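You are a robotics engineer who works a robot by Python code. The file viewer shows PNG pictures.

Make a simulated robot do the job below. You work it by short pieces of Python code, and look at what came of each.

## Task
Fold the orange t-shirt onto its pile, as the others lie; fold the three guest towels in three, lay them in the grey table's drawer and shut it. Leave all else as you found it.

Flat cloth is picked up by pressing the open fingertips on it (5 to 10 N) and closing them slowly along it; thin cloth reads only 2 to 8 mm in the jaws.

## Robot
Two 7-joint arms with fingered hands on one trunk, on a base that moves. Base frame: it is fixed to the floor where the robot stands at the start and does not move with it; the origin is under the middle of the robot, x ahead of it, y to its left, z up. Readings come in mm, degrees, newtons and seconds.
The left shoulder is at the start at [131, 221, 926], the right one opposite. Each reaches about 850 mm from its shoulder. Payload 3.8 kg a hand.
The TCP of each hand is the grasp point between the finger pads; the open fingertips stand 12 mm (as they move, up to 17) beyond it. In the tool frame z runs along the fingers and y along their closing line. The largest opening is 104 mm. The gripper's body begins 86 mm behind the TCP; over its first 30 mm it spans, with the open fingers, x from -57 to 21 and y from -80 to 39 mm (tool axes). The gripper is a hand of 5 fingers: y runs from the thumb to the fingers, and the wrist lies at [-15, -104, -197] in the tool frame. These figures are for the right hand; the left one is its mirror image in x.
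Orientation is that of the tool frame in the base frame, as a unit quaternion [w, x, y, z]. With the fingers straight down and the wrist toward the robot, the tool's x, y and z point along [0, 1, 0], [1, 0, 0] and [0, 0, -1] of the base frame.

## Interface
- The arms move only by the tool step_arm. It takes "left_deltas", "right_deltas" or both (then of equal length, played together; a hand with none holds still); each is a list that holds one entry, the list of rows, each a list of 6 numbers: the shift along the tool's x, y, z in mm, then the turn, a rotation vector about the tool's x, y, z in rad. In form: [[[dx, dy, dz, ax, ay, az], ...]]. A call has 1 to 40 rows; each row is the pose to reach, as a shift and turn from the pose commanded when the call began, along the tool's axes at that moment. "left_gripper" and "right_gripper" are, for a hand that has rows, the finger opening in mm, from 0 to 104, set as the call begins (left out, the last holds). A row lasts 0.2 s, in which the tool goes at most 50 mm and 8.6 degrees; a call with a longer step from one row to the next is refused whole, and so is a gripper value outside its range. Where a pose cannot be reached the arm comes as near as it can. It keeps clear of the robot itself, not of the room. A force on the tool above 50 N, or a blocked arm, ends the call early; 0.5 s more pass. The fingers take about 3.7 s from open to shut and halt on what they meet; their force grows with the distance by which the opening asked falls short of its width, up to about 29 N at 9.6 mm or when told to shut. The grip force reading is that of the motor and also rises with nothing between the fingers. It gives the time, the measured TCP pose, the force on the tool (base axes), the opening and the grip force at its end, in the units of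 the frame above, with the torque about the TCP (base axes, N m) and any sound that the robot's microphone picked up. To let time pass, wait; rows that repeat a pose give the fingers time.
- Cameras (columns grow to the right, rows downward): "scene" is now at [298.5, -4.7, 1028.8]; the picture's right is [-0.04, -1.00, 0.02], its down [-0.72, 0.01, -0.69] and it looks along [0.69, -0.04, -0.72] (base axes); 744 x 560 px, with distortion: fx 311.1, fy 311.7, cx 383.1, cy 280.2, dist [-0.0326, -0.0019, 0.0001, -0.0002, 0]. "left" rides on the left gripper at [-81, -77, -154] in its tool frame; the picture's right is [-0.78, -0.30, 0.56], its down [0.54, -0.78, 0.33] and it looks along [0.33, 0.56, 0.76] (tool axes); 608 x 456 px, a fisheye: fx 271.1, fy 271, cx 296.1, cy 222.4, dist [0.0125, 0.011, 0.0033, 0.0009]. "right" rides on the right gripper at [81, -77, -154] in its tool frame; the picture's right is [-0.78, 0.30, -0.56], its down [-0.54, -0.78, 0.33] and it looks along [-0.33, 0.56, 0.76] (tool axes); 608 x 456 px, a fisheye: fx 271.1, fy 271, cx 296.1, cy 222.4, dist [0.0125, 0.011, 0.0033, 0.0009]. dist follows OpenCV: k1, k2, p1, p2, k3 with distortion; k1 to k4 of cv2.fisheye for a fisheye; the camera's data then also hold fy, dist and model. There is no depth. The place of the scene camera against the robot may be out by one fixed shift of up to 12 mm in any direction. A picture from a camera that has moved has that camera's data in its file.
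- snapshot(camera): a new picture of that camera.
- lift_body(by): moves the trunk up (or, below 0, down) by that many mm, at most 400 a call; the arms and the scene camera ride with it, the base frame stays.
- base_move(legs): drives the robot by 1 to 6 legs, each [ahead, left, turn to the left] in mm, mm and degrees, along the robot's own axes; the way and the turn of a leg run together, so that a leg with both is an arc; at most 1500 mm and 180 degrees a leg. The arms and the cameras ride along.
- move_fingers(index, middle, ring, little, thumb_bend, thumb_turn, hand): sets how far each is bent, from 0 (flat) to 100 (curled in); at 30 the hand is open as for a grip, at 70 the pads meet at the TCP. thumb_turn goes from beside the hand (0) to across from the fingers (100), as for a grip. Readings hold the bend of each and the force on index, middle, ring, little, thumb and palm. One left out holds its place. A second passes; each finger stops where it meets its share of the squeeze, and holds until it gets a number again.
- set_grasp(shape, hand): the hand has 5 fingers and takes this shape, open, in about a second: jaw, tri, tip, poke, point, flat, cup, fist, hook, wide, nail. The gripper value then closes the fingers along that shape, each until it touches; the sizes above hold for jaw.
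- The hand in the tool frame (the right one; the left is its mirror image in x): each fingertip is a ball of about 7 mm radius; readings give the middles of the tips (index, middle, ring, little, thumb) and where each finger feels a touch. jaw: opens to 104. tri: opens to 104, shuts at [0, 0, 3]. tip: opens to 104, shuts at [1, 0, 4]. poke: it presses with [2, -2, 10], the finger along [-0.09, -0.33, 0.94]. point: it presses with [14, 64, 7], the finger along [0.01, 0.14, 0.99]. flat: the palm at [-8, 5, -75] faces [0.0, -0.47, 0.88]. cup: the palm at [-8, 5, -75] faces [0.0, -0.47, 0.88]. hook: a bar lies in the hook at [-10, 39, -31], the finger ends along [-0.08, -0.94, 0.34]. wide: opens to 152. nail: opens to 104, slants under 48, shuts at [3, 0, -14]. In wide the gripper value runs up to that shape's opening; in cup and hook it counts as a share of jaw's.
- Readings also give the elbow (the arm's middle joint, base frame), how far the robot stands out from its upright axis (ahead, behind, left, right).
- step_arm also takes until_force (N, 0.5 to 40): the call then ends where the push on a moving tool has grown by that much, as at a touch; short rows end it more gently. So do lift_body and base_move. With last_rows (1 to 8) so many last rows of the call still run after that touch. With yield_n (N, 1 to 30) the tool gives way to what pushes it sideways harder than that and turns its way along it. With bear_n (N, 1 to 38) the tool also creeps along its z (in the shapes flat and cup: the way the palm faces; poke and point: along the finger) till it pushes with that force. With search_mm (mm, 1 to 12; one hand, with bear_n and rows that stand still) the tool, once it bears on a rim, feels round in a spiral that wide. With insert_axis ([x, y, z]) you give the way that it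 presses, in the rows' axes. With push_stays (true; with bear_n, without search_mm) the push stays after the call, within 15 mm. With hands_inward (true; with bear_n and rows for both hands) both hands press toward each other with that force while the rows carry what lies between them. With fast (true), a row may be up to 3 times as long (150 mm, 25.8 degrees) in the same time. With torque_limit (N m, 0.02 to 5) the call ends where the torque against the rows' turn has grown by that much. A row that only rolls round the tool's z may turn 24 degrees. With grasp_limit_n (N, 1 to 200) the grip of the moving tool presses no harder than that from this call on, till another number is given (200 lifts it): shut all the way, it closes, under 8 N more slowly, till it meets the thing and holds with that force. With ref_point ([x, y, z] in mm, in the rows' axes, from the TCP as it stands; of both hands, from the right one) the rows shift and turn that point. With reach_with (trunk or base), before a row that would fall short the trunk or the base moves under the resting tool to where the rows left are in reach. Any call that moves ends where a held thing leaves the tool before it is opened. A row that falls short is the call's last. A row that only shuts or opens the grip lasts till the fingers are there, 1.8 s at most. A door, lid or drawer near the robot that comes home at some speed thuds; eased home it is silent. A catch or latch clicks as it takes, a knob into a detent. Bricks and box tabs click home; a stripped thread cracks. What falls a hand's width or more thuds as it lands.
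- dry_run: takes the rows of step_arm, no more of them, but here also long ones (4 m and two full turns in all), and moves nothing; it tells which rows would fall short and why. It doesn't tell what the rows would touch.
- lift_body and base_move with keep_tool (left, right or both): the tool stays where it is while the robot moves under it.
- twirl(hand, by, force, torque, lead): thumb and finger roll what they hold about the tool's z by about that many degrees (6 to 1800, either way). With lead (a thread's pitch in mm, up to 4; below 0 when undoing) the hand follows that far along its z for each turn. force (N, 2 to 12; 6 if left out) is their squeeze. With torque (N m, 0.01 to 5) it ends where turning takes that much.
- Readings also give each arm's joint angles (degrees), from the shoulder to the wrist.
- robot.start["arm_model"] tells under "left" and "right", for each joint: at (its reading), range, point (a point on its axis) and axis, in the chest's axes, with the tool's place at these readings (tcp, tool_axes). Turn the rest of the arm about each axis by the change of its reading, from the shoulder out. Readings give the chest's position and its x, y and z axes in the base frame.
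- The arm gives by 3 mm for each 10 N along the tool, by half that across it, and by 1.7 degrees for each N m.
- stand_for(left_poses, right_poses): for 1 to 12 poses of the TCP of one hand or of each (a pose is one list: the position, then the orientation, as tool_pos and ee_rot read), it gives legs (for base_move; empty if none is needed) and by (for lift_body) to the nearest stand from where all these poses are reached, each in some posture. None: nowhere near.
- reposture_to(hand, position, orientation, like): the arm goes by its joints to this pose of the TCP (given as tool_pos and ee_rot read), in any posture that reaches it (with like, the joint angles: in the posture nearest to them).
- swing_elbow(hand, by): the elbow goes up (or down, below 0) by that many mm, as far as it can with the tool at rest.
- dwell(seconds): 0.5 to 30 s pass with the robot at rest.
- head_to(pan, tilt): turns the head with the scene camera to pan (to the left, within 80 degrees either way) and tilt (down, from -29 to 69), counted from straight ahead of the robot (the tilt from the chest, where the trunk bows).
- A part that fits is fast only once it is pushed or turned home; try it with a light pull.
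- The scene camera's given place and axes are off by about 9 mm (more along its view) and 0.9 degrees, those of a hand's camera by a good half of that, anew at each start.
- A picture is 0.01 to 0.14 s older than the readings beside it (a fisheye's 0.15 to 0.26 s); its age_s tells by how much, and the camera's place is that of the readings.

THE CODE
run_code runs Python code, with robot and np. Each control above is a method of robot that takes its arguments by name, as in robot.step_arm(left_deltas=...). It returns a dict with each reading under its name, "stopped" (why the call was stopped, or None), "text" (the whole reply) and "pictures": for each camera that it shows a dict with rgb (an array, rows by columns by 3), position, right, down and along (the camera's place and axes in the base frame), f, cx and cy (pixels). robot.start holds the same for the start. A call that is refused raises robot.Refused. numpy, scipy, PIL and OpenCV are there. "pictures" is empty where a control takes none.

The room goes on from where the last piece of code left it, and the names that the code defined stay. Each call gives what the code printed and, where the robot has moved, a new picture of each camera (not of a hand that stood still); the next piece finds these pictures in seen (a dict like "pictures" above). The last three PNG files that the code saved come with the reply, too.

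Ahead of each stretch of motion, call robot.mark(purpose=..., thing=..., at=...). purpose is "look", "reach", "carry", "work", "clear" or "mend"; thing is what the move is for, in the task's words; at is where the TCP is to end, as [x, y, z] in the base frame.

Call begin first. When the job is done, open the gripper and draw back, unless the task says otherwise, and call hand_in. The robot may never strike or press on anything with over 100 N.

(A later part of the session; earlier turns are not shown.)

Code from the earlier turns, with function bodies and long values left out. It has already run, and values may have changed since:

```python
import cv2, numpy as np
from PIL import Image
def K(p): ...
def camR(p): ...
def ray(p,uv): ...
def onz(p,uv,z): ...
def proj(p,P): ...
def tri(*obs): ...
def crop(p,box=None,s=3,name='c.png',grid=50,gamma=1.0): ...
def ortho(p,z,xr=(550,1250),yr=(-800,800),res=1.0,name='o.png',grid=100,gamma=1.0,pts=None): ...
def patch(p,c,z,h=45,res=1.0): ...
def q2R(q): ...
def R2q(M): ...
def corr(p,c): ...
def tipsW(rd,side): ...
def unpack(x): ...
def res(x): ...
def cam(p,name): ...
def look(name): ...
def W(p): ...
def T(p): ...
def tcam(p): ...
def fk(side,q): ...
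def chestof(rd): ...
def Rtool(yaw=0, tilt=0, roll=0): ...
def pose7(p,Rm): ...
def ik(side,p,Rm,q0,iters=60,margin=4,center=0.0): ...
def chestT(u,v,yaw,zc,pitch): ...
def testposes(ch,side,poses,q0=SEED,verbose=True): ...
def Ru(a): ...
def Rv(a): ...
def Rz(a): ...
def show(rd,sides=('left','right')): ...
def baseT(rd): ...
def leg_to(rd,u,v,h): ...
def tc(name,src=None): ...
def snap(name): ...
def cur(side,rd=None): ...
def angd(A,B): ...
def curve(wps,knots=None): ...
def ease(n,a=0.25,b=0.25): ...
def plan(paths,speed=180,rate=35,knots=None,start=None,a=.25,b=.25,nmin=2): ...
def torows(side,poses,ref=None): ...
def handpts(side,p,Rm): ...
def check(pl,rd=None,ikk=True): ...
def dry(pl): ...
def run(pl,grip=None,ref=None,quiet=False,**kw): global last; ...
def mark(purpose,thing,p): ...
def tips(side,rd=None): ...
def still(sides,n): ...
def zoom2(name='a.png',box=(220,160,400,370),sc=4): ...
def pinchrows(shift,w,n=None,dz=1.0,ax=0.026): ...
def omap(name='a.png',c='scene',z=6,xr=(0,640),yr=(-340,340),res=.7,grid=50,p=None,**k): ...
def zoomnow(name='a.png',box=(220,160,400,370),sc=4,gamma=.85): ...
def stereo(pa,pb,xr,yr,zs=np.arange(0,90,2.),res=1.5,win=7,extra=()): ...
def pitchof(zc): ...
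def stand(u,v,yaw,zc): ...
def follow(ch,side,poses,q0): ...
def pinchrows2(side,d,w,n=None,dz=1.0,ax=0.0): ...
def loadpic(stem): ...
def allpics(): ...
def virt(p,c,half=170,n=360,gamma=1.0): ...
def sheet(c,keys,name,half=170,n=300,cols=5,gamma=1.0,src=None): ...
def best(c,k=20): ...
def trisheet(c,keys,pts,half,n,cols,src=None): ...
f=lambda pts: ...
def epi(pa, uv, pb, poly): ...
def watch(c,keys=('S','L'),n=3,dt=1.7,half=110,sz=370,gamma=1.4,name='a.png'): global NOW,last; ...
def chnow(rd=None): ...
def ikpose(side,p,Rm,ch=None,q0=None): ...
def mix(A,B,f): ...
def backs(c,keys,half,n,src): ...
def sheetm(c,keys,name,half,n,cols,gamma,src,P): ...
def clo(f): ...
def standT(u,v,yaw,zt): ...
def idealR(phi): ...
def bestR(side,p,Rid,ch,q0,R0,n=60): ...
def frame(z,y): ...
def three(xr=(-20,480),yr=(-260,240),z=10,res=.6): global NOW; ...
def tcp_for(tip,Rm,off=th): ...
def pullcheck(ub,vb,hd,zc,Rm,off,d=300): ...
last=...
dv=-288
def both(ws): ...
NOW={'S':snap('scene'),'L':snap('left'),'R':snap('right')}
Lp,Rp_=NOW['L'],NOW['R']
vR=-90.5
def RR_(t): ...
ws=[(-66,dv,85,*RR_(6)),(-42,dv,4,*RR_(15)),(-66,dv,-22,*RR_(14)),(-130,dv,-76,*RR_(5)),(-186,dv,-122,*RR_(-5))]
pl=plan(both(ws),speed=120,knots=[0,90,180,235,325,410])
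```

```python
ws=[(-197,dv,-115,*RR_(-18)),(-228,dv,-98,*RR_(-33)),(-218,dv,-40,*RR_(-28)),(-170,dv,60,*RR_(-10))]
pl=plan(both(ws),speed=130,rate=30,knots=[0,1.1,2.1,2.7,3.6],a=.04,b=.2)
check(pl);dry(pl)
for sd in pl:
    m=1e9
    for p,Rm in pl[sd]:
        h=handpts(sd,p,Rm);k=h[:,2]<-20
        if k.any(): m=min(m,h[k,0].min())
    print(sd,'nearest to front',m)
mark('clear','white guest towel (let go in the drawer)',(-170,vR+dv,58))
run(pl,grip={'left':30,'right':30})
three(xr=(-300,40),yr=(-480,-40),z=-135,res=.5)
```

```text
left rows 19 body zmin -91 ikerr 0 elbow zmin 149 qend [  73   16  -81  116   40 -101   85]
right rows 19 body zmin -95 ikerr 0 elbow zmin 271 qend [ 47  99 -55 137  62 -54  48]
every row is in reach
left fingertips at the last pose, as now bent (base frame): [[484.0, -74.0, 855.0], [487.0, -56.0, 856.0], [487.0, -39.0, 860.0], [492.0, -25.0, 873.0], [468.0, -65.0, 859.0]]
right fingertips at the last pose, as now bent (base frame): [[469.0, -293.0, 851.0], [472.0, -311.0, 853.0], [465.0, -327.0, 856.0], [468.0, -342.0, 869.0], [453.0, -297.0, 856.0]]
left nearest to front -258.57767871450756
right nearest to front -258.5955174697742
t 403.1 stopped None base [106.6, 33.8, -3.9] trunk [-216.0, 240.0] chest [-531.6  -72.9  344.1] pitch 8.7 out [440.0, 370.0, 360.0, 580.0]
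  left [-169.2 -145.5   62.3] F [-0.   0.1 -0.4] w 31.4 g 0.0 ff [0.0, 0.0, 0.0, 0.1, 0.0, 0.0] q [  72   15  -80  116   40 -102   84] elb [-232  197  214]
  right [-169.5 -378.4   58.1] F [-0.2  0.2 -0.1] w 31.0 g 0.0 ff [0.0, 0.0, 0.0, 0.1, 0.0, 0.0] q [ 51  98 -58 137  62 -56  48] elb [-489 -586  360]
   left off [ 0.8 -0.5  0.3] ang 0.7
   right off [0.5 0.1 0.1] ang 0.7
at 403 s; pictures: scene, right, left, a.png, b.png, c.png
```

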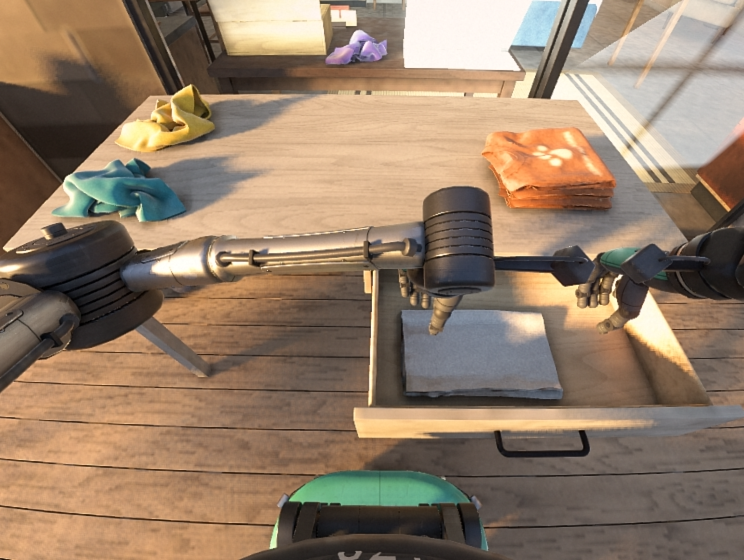

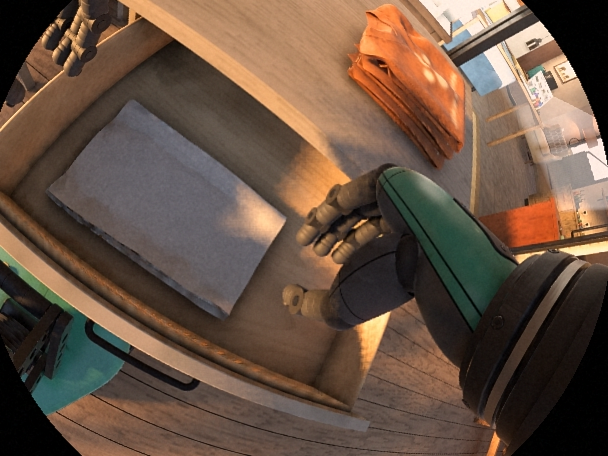

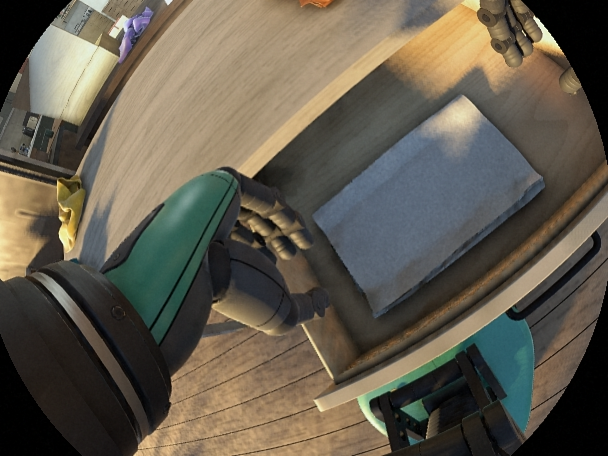

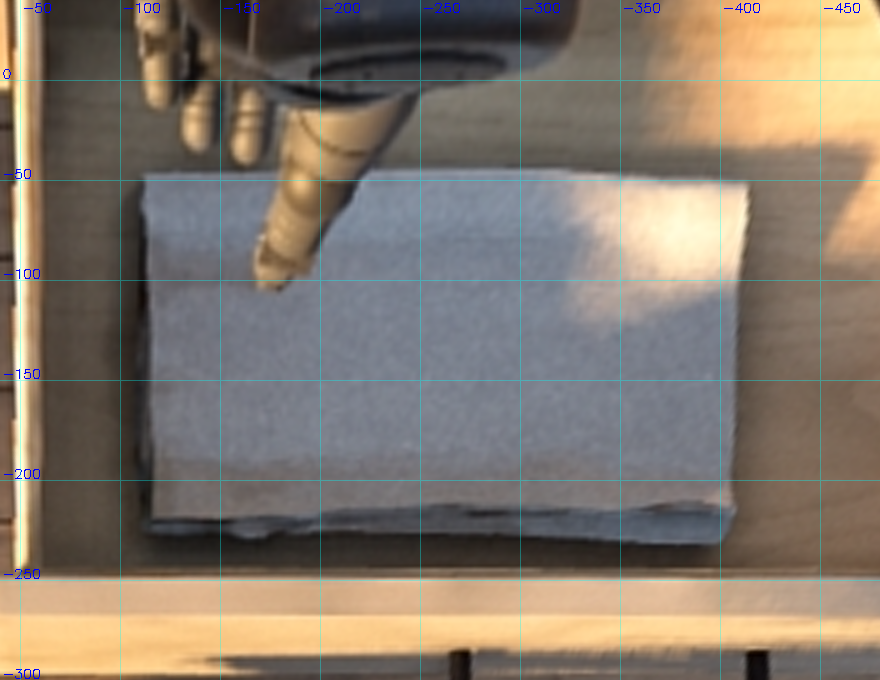

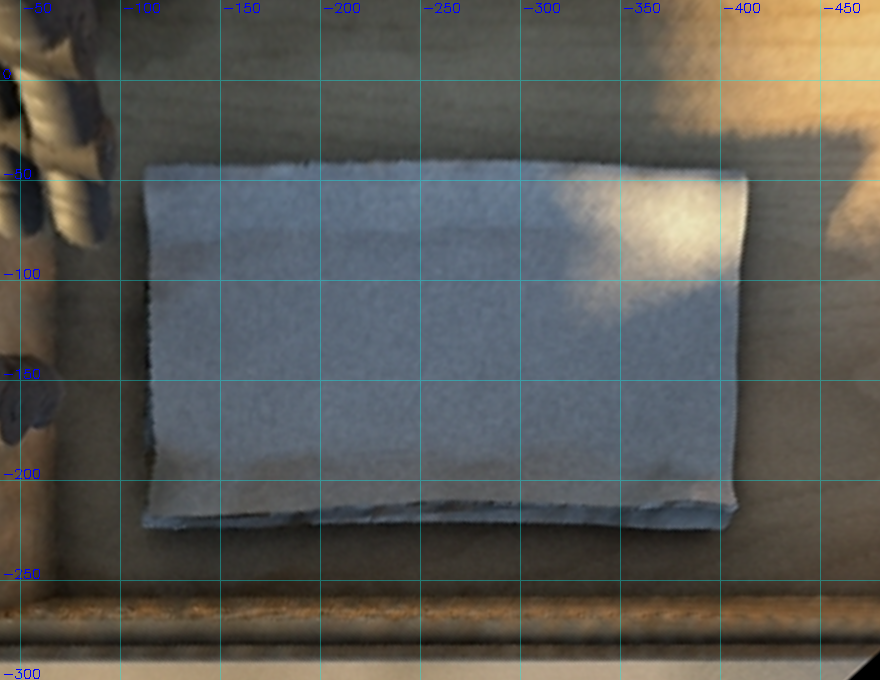

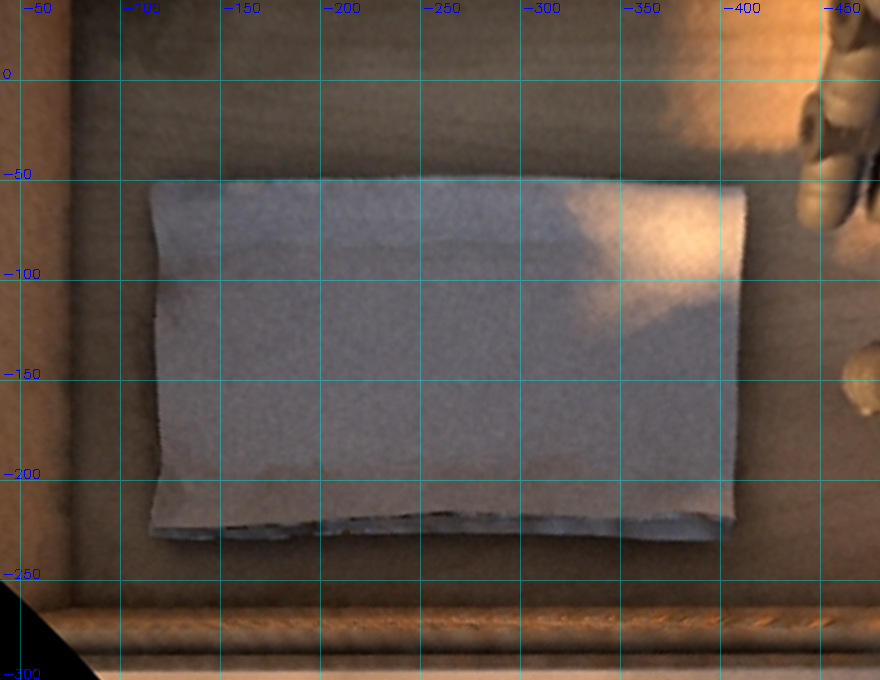

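```python
AP=allpics();print(len(AP))
print(best((200,500,30)))
```

```text
154
['450_left', '432_left', '332_left', '361_left', '390_left', '415_left', '347_left', '355_left', '256_right', '311_left', '422_left', '340_left', '335_left', '371_left', '504_left', '030_right', '366_left', '498_left', '251_right', '460_left']
at 403 s; pictures: none, as the robot has not moved
```

```python
ks=best((200,500,30))[:12]
for k in ks: print(k,np.round(AP[k]['position']))
sheet((200,500,30),ks,'a.png',half=200,n=450,cols=4,gamma=.75)
```

```text
450_left [ -9. 364. 300.]
432_left [-19. 279. 285.]
332_left [ 61. 101. 196.]
361_left [ 18.  99. 165.]
390_left [ 53.  96. 202.]
415_left [ -5.  99. 148.]
347_left [ 70.  73. 176.]
355_left [  9. 104. 207.]
256_right [209.  45. 175.]
311_left [207.  50. 202.]
422_left [-46. 142. 251.]
340_left [ 50.  77. 226.]
at 403 s; pictures: a.png
```

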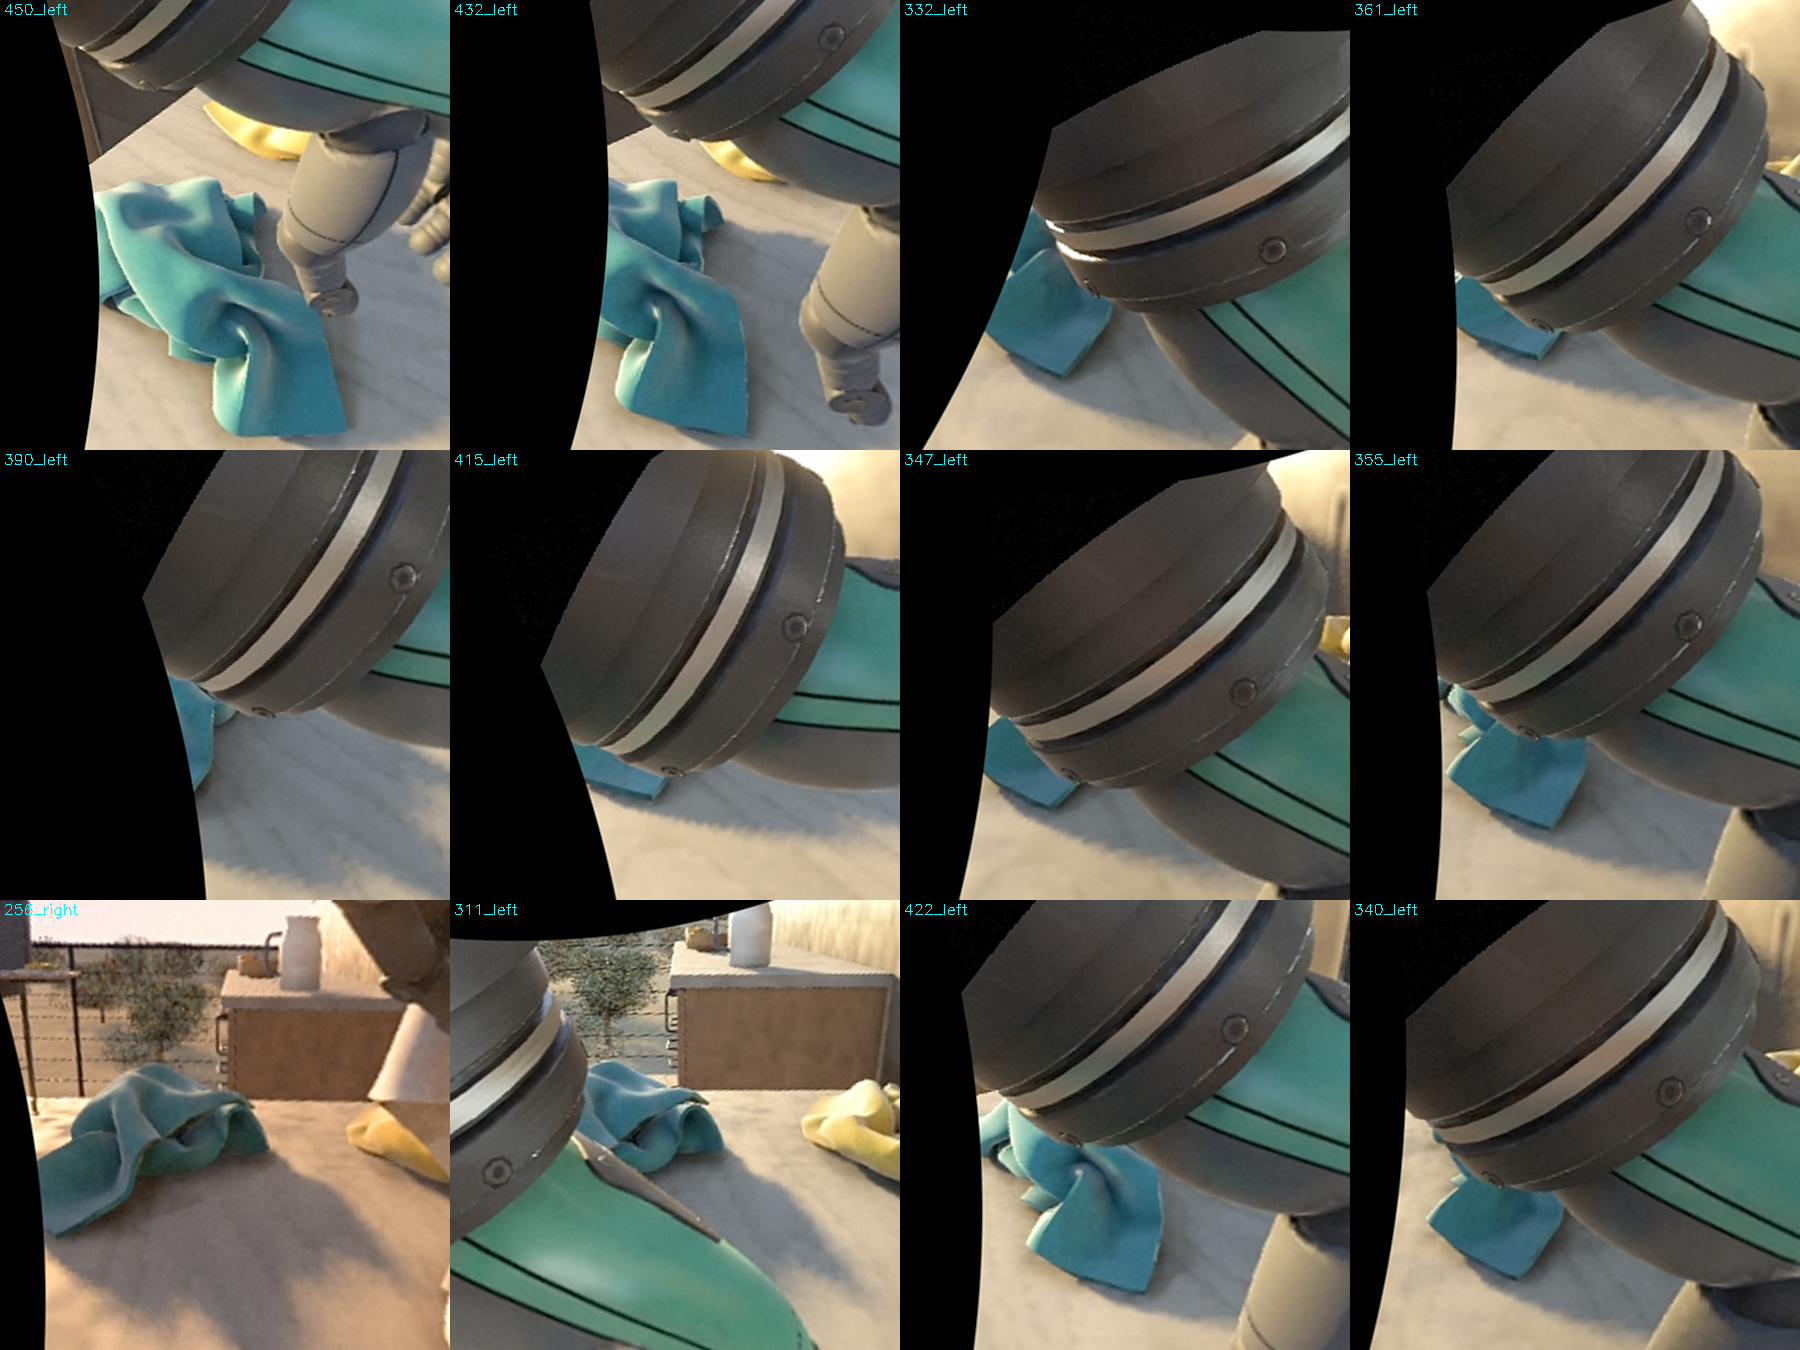

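```python
def tealscore(k,c):
    o,_=virt(AP[k],c,170,80)
    h=cv2.cvtColor(o,cv2.COLOR_RGB2HSV)
    return ((h[...,0]>85)&(h[...,0]<105)&(h[...,1]>90)).mean()
c=(190,490,30)
cand=best(c,120)
sc=[(k,tealscore(k,c),np.linalg.norm(AP[k]['position']-np.array(c))) for k in cand]
good=[k for k,s_,d in sc if s_>.13]
print([(k,np.round(AP[k]['position']).tolist()) for k in good[:24]])
sheet(c,good[:20],'a.png',half=190,n=360,cols=5,gamma=.7)
```

```text
[('450_left', [-9.0, 364.0, 300.0]), ('432_left', [-19.0, 279.0, 285.0]), ('422_left', [-46.0, 142.0, 251.0]), ('460_left', [-217.0, 324.0, 300.0])]
at 403 s; pictures: a.png
```

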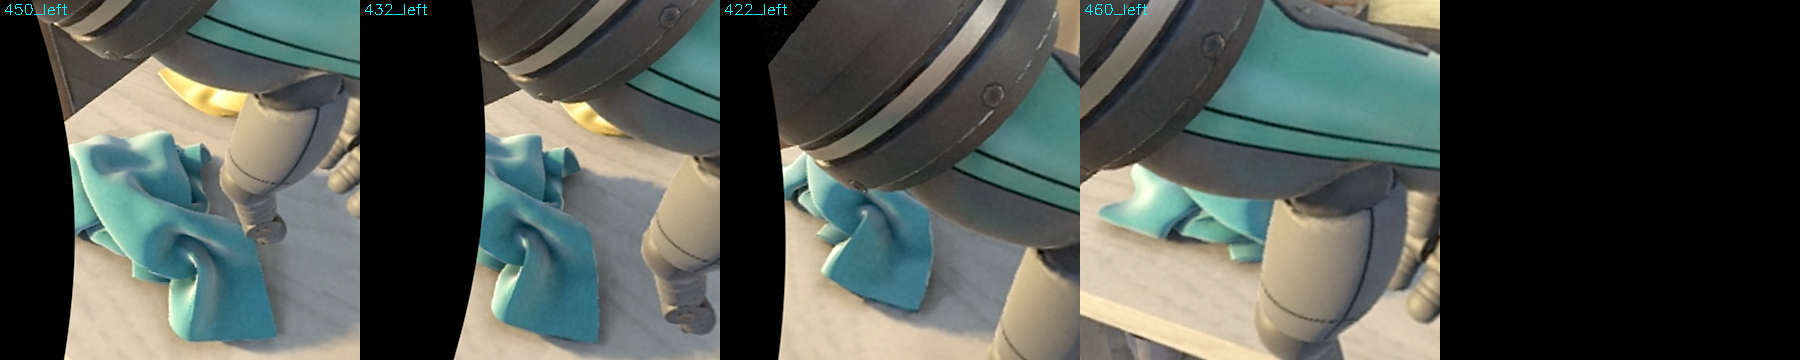

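```python
cand=best(c,150)
ks=[k for k in cand if not k.endswith('left')][:28]
print([(k,np.round(AP[k]['position']).astype(int).tolist()) for k in ks])
sheet(c,ks,'a.png',half=190,n=257,cols=7,gamma=.7)
ks2=[k for k in cand if k.endswith('left')][12:40]
sheet(c,ks2,'b.png',half=190,n=257,cols=7,gamma=.7)
```

```text
[('256_right', [209, 45, 175]), ('030_right', [0, 65, 163]), ('251_right', [169, 24, 215]), ('017_scene', [-32, -2, 372]), ('035_right', [1, -21, 162]), ('024_right', [46, -27, 240]), ('038_right', [0, -96, 94]), ('075_scene', [-208, -4, 373]), ('299_scene', [-121, -30, 440]), ('041_right', [0, -113, 117]), ('354_scene', [-186, -29, 440]), ('110_scene', [-240, -4, 455]), ('044_right', [18, -153, 205]), ('110_right', [60, -70, 413]), ('305_right', [259, -177, 198]), ('319_right', [226, -189, 188]), ('312_right', [236, -197, 182]), ('162_right', [285, -84, 444]), ('000_scene', [-359, -96, 228]), ('433_right', [-12, -195, 199]), ('326_right', [220, -222, 234]), ('162_scene', [-173, -30, 616]), ('459_scene', [-389, -72, 441]), ('015_scene', [-471, -99, 372]), ('239_right', [188, -241, 506]), ('166_right', [187, -134, 643]), ('268_right', [214, -209, 578]), ('283_right', [280, -161, 668])]
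at 403 s; pictures: a.png, b.png
```

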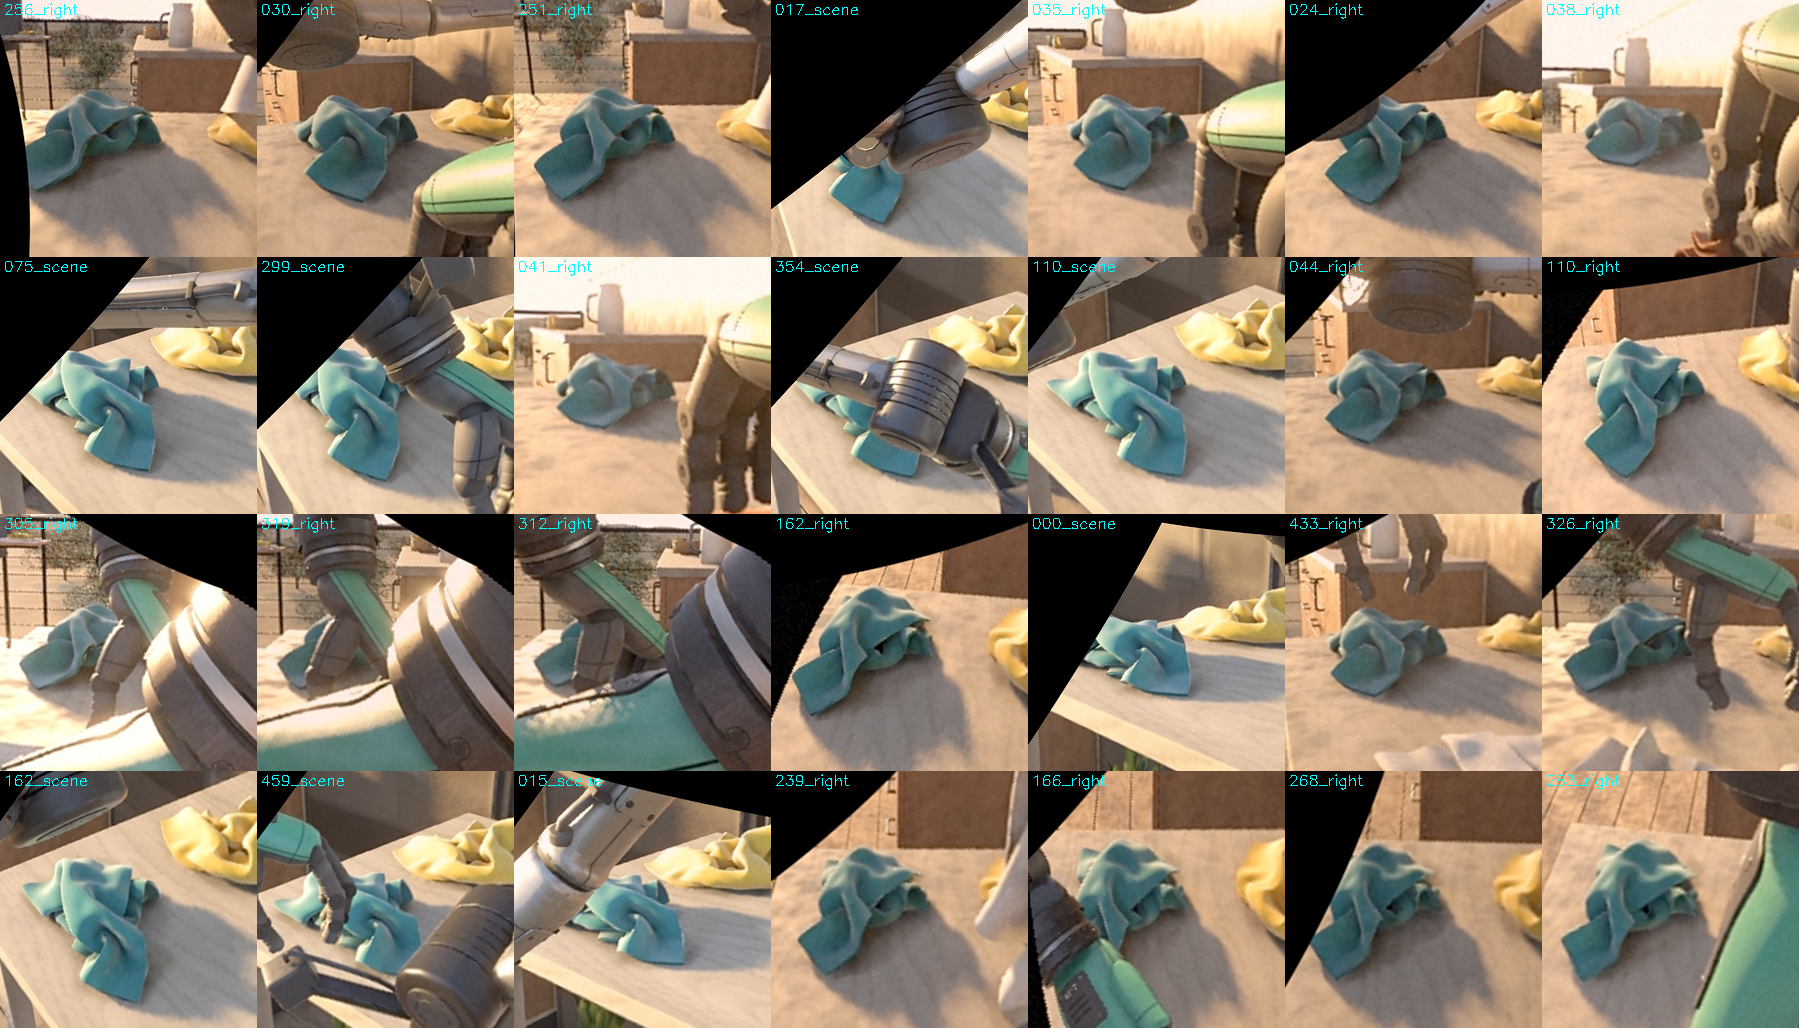

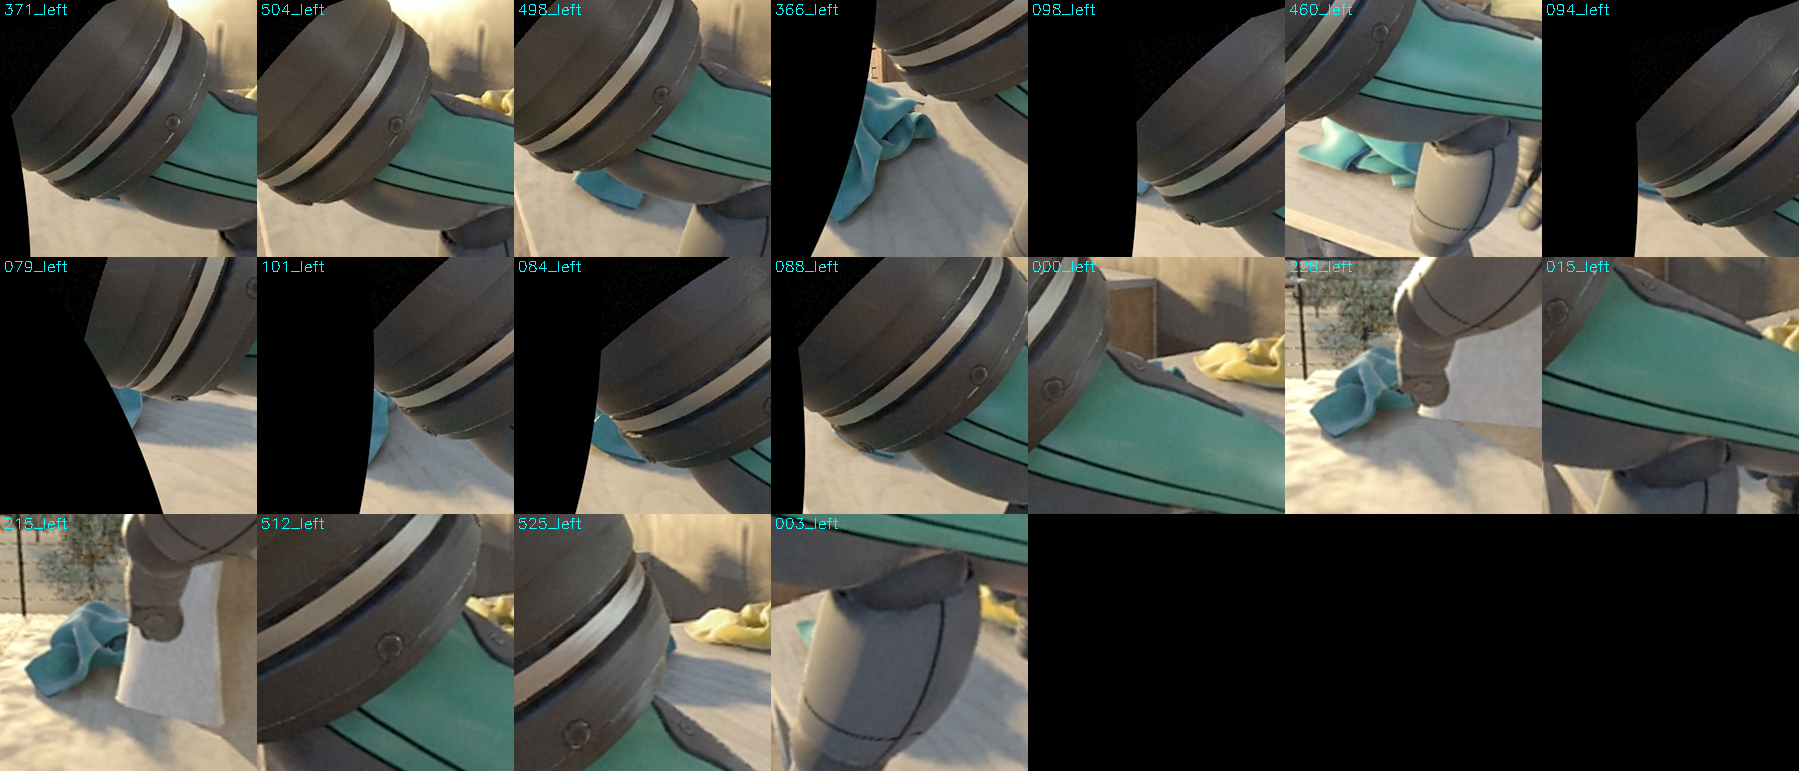

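```python
KT=['251_right','256_right','366_left','450_left','162_right','162_scene']
cT=(205,465,30)
sheet(cT,KT,'a.png',half=160,n=600,cols=3,gamma=.65)
```

```text
at 403 s; pictures: a.png
```

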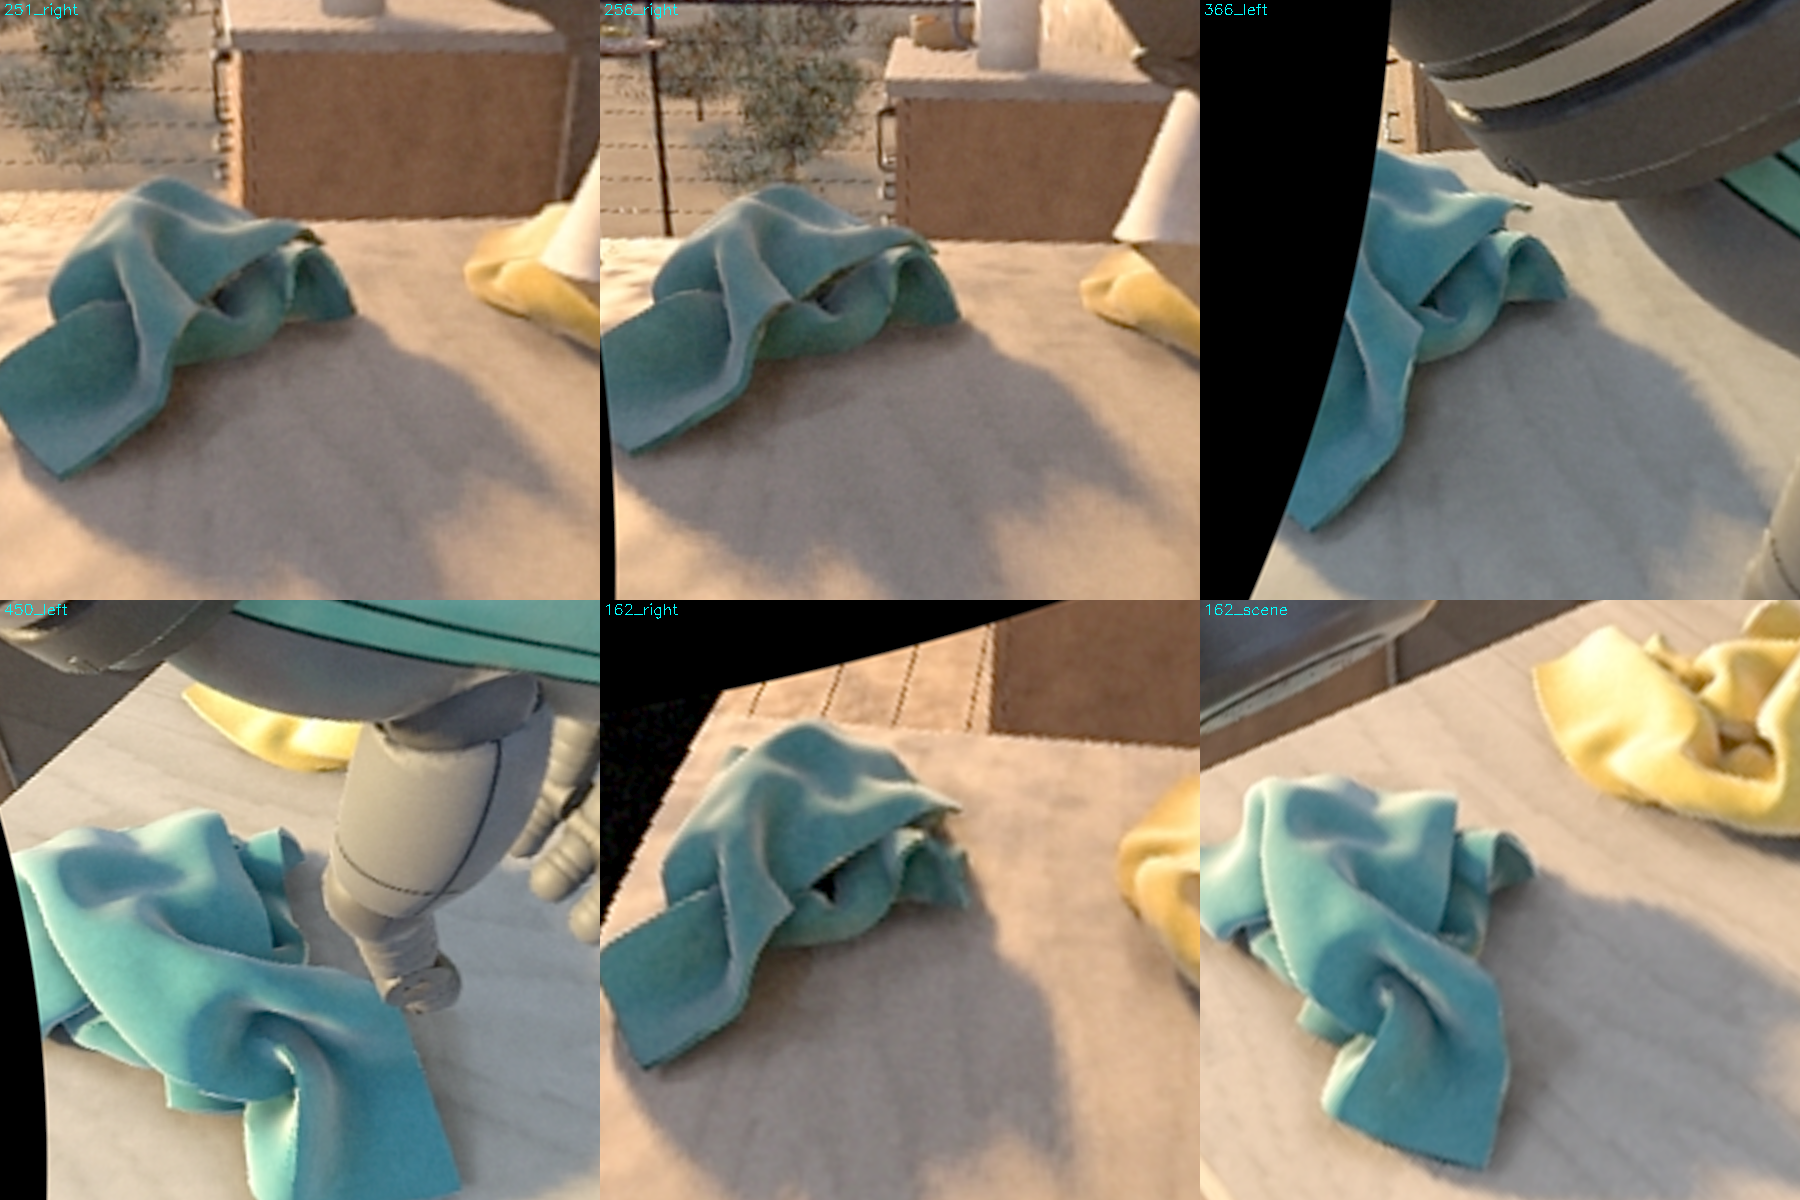

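```python
E={'P1':[(62,478),(630,453),(1310,530),(460,1190),(645,1068),(1485,1168)],
'K1':[(163,400),(1400,440),(745,1005),(1508,1085)],
'K2':[(195,305),(790,300),(1422,328),(792,908),(395,995),(1492,975)],
'K3':[(1415,308),(272,965),(1437,932)],
'K4':[(300,230),(1510,205),(222,817),(1456,797)],
'P2':[(325,242),(932,250),(1532,208),(962,810)]}
pp=[]
for k,v in E.items():
    X,e=trisheet(cT,KT,v,160,600,3);pp.append(X);print(k,X,e)
print(np.cumsum(np.linalg.norm(np.diff(pp,axis=0),axis=1)))
print('other edge',trisheet(cT,KT,[(1325,1102),(602,1000)],160,600,3))
```

```text
P1 [101.1 341.2   8.5] [3.9, 3.6, 4.0, 3.9, 1.4, 0.6]
K1 [140.6 373.4  21.9] [3.2, 6.1, 4.0, 7.6]
K2 [155.9 402.2  57. ] [4.1, 5.5, 7.7, 8.8, 7.9, 3.3]
K3 [159.3 458.4  35. ] [0.7, 1.9, 2.2]
K4 [215.8 517.7  56.5] [7.8, 2.9, 2.9, 3.5]
P2 [229.4 543.7  36.6] [2.9, 5.1, 7.0, 1.9]
[ 52.7 100.6 161.1 245.7 281.2]
other edge (array([ 59.7, 410.2,   2.7]), [12.0, 12.0])
at 403 s; pictures: none, as the robot has not moved
```

```python
KC=['251_right','030_right','035_right','110_right','459_scene','015_scene']
cC=(200,1200,-100)
sheet(cC,KC,'a.png',half=900,n=600,cols=3,gamma=.7)
ortho(AP['015_scene'],-799,xr=(-900,900),yr=(-200,1800),res=2.5,name='b.png',grid=200)
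```

```text
at 403 s; pictures: a.png, b.png
```

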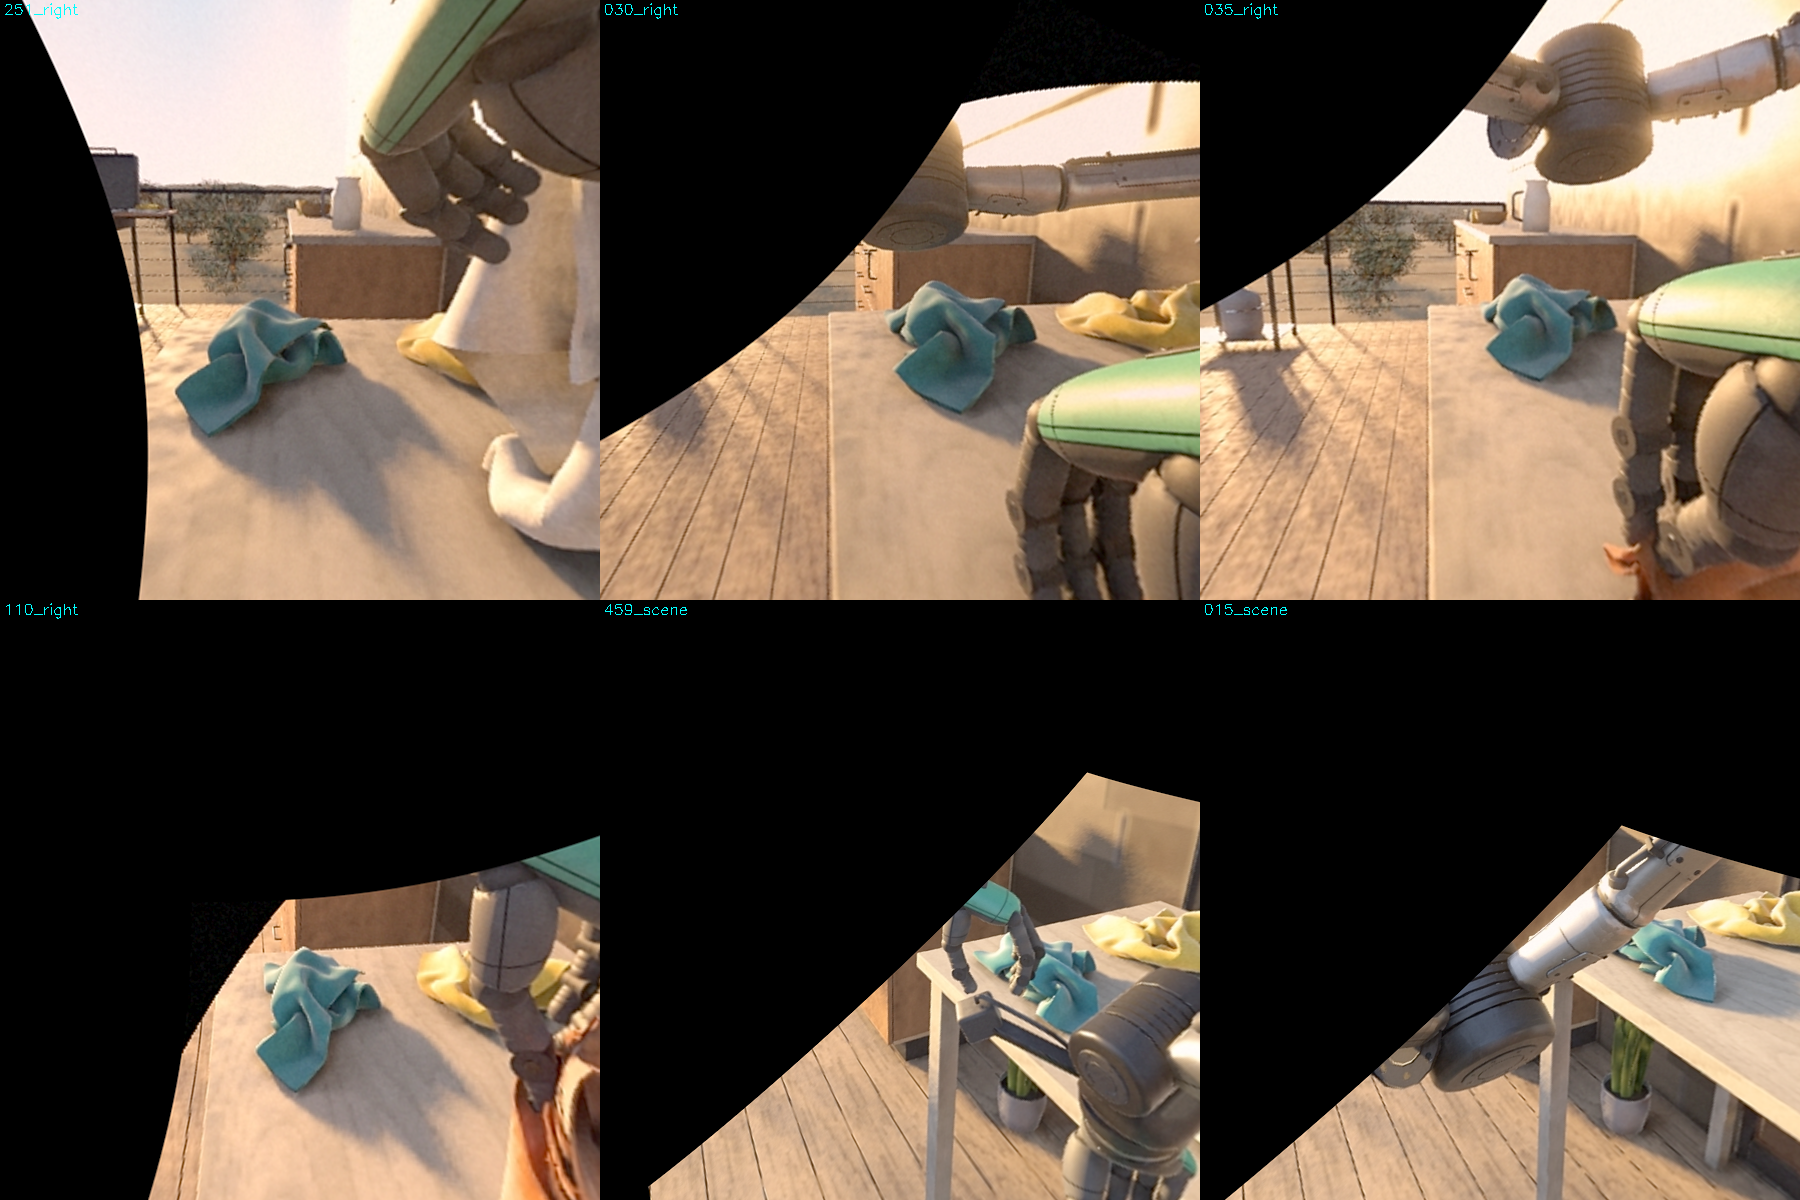

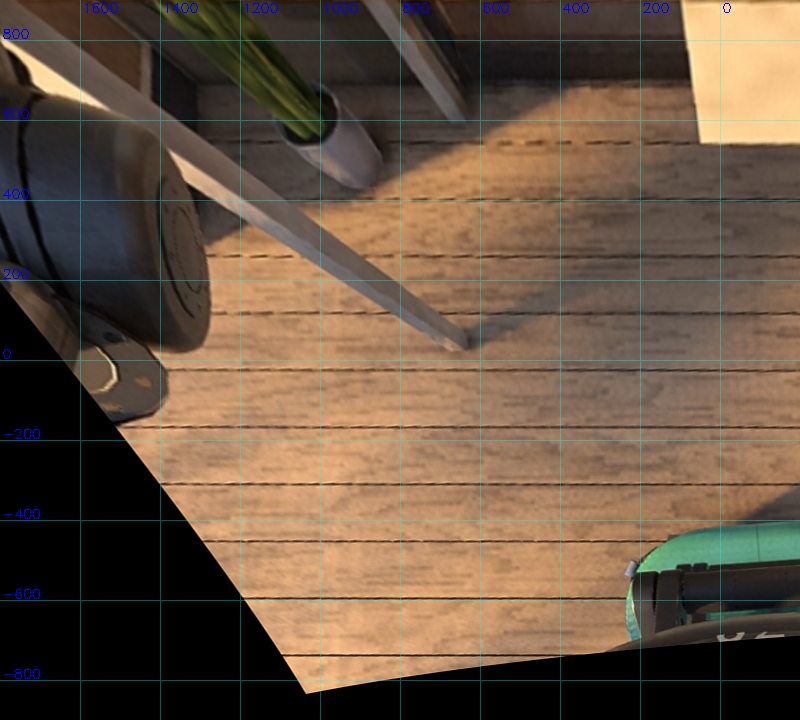

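```python
import inspect
show(last,('left','right'))
print(baseT(last))
```

```text
t 403.1 stopped None base [106.6, 33.8, -3.9] trunk [-216.0, 240.0] chest [-531.6  -72.9  344.1] pitch 8.7 out [440.0, 370.0, 360.0, 580.0]
  left [-169.2 -145.5   62.3] F [-0.   0.1 -0.4] w 31.4 g 0.0 ff [0.0, 0.0, 0.0, 0.1, 0.0, 0.0] q [  72   15  -80  116   40 -102   84] elb [-232  197  214]
  right [-169.5 -378.4   58.1] F [-0.2  0.2 -0.1] w 31.0 g 0.0 ff [0.0, 0.0, 0.0, 0.1, 0.0, 0.0] q [ 51  98 -58 137  62 -56  48] elb [-489 -586  360]
[-549.5  -71.     0. ]
at 403 s; pictures: none, as the robot has not moved
```

```python
NOW={'S':snap('scene')}
Image.fromarray(NOW['S']['rgb']).resize((1488,1120),Image.LANCZOS).save('a.png')
AP=allpics()
print(len(AP))
ks=best((170,450,30),9);print(ks)
```

```text
154
['450_left', '432_left', '318_left', '332_left', '361_left', '415_left', '390_left', '347_left', '355_left']
at 403 s; pictures: a.png
```

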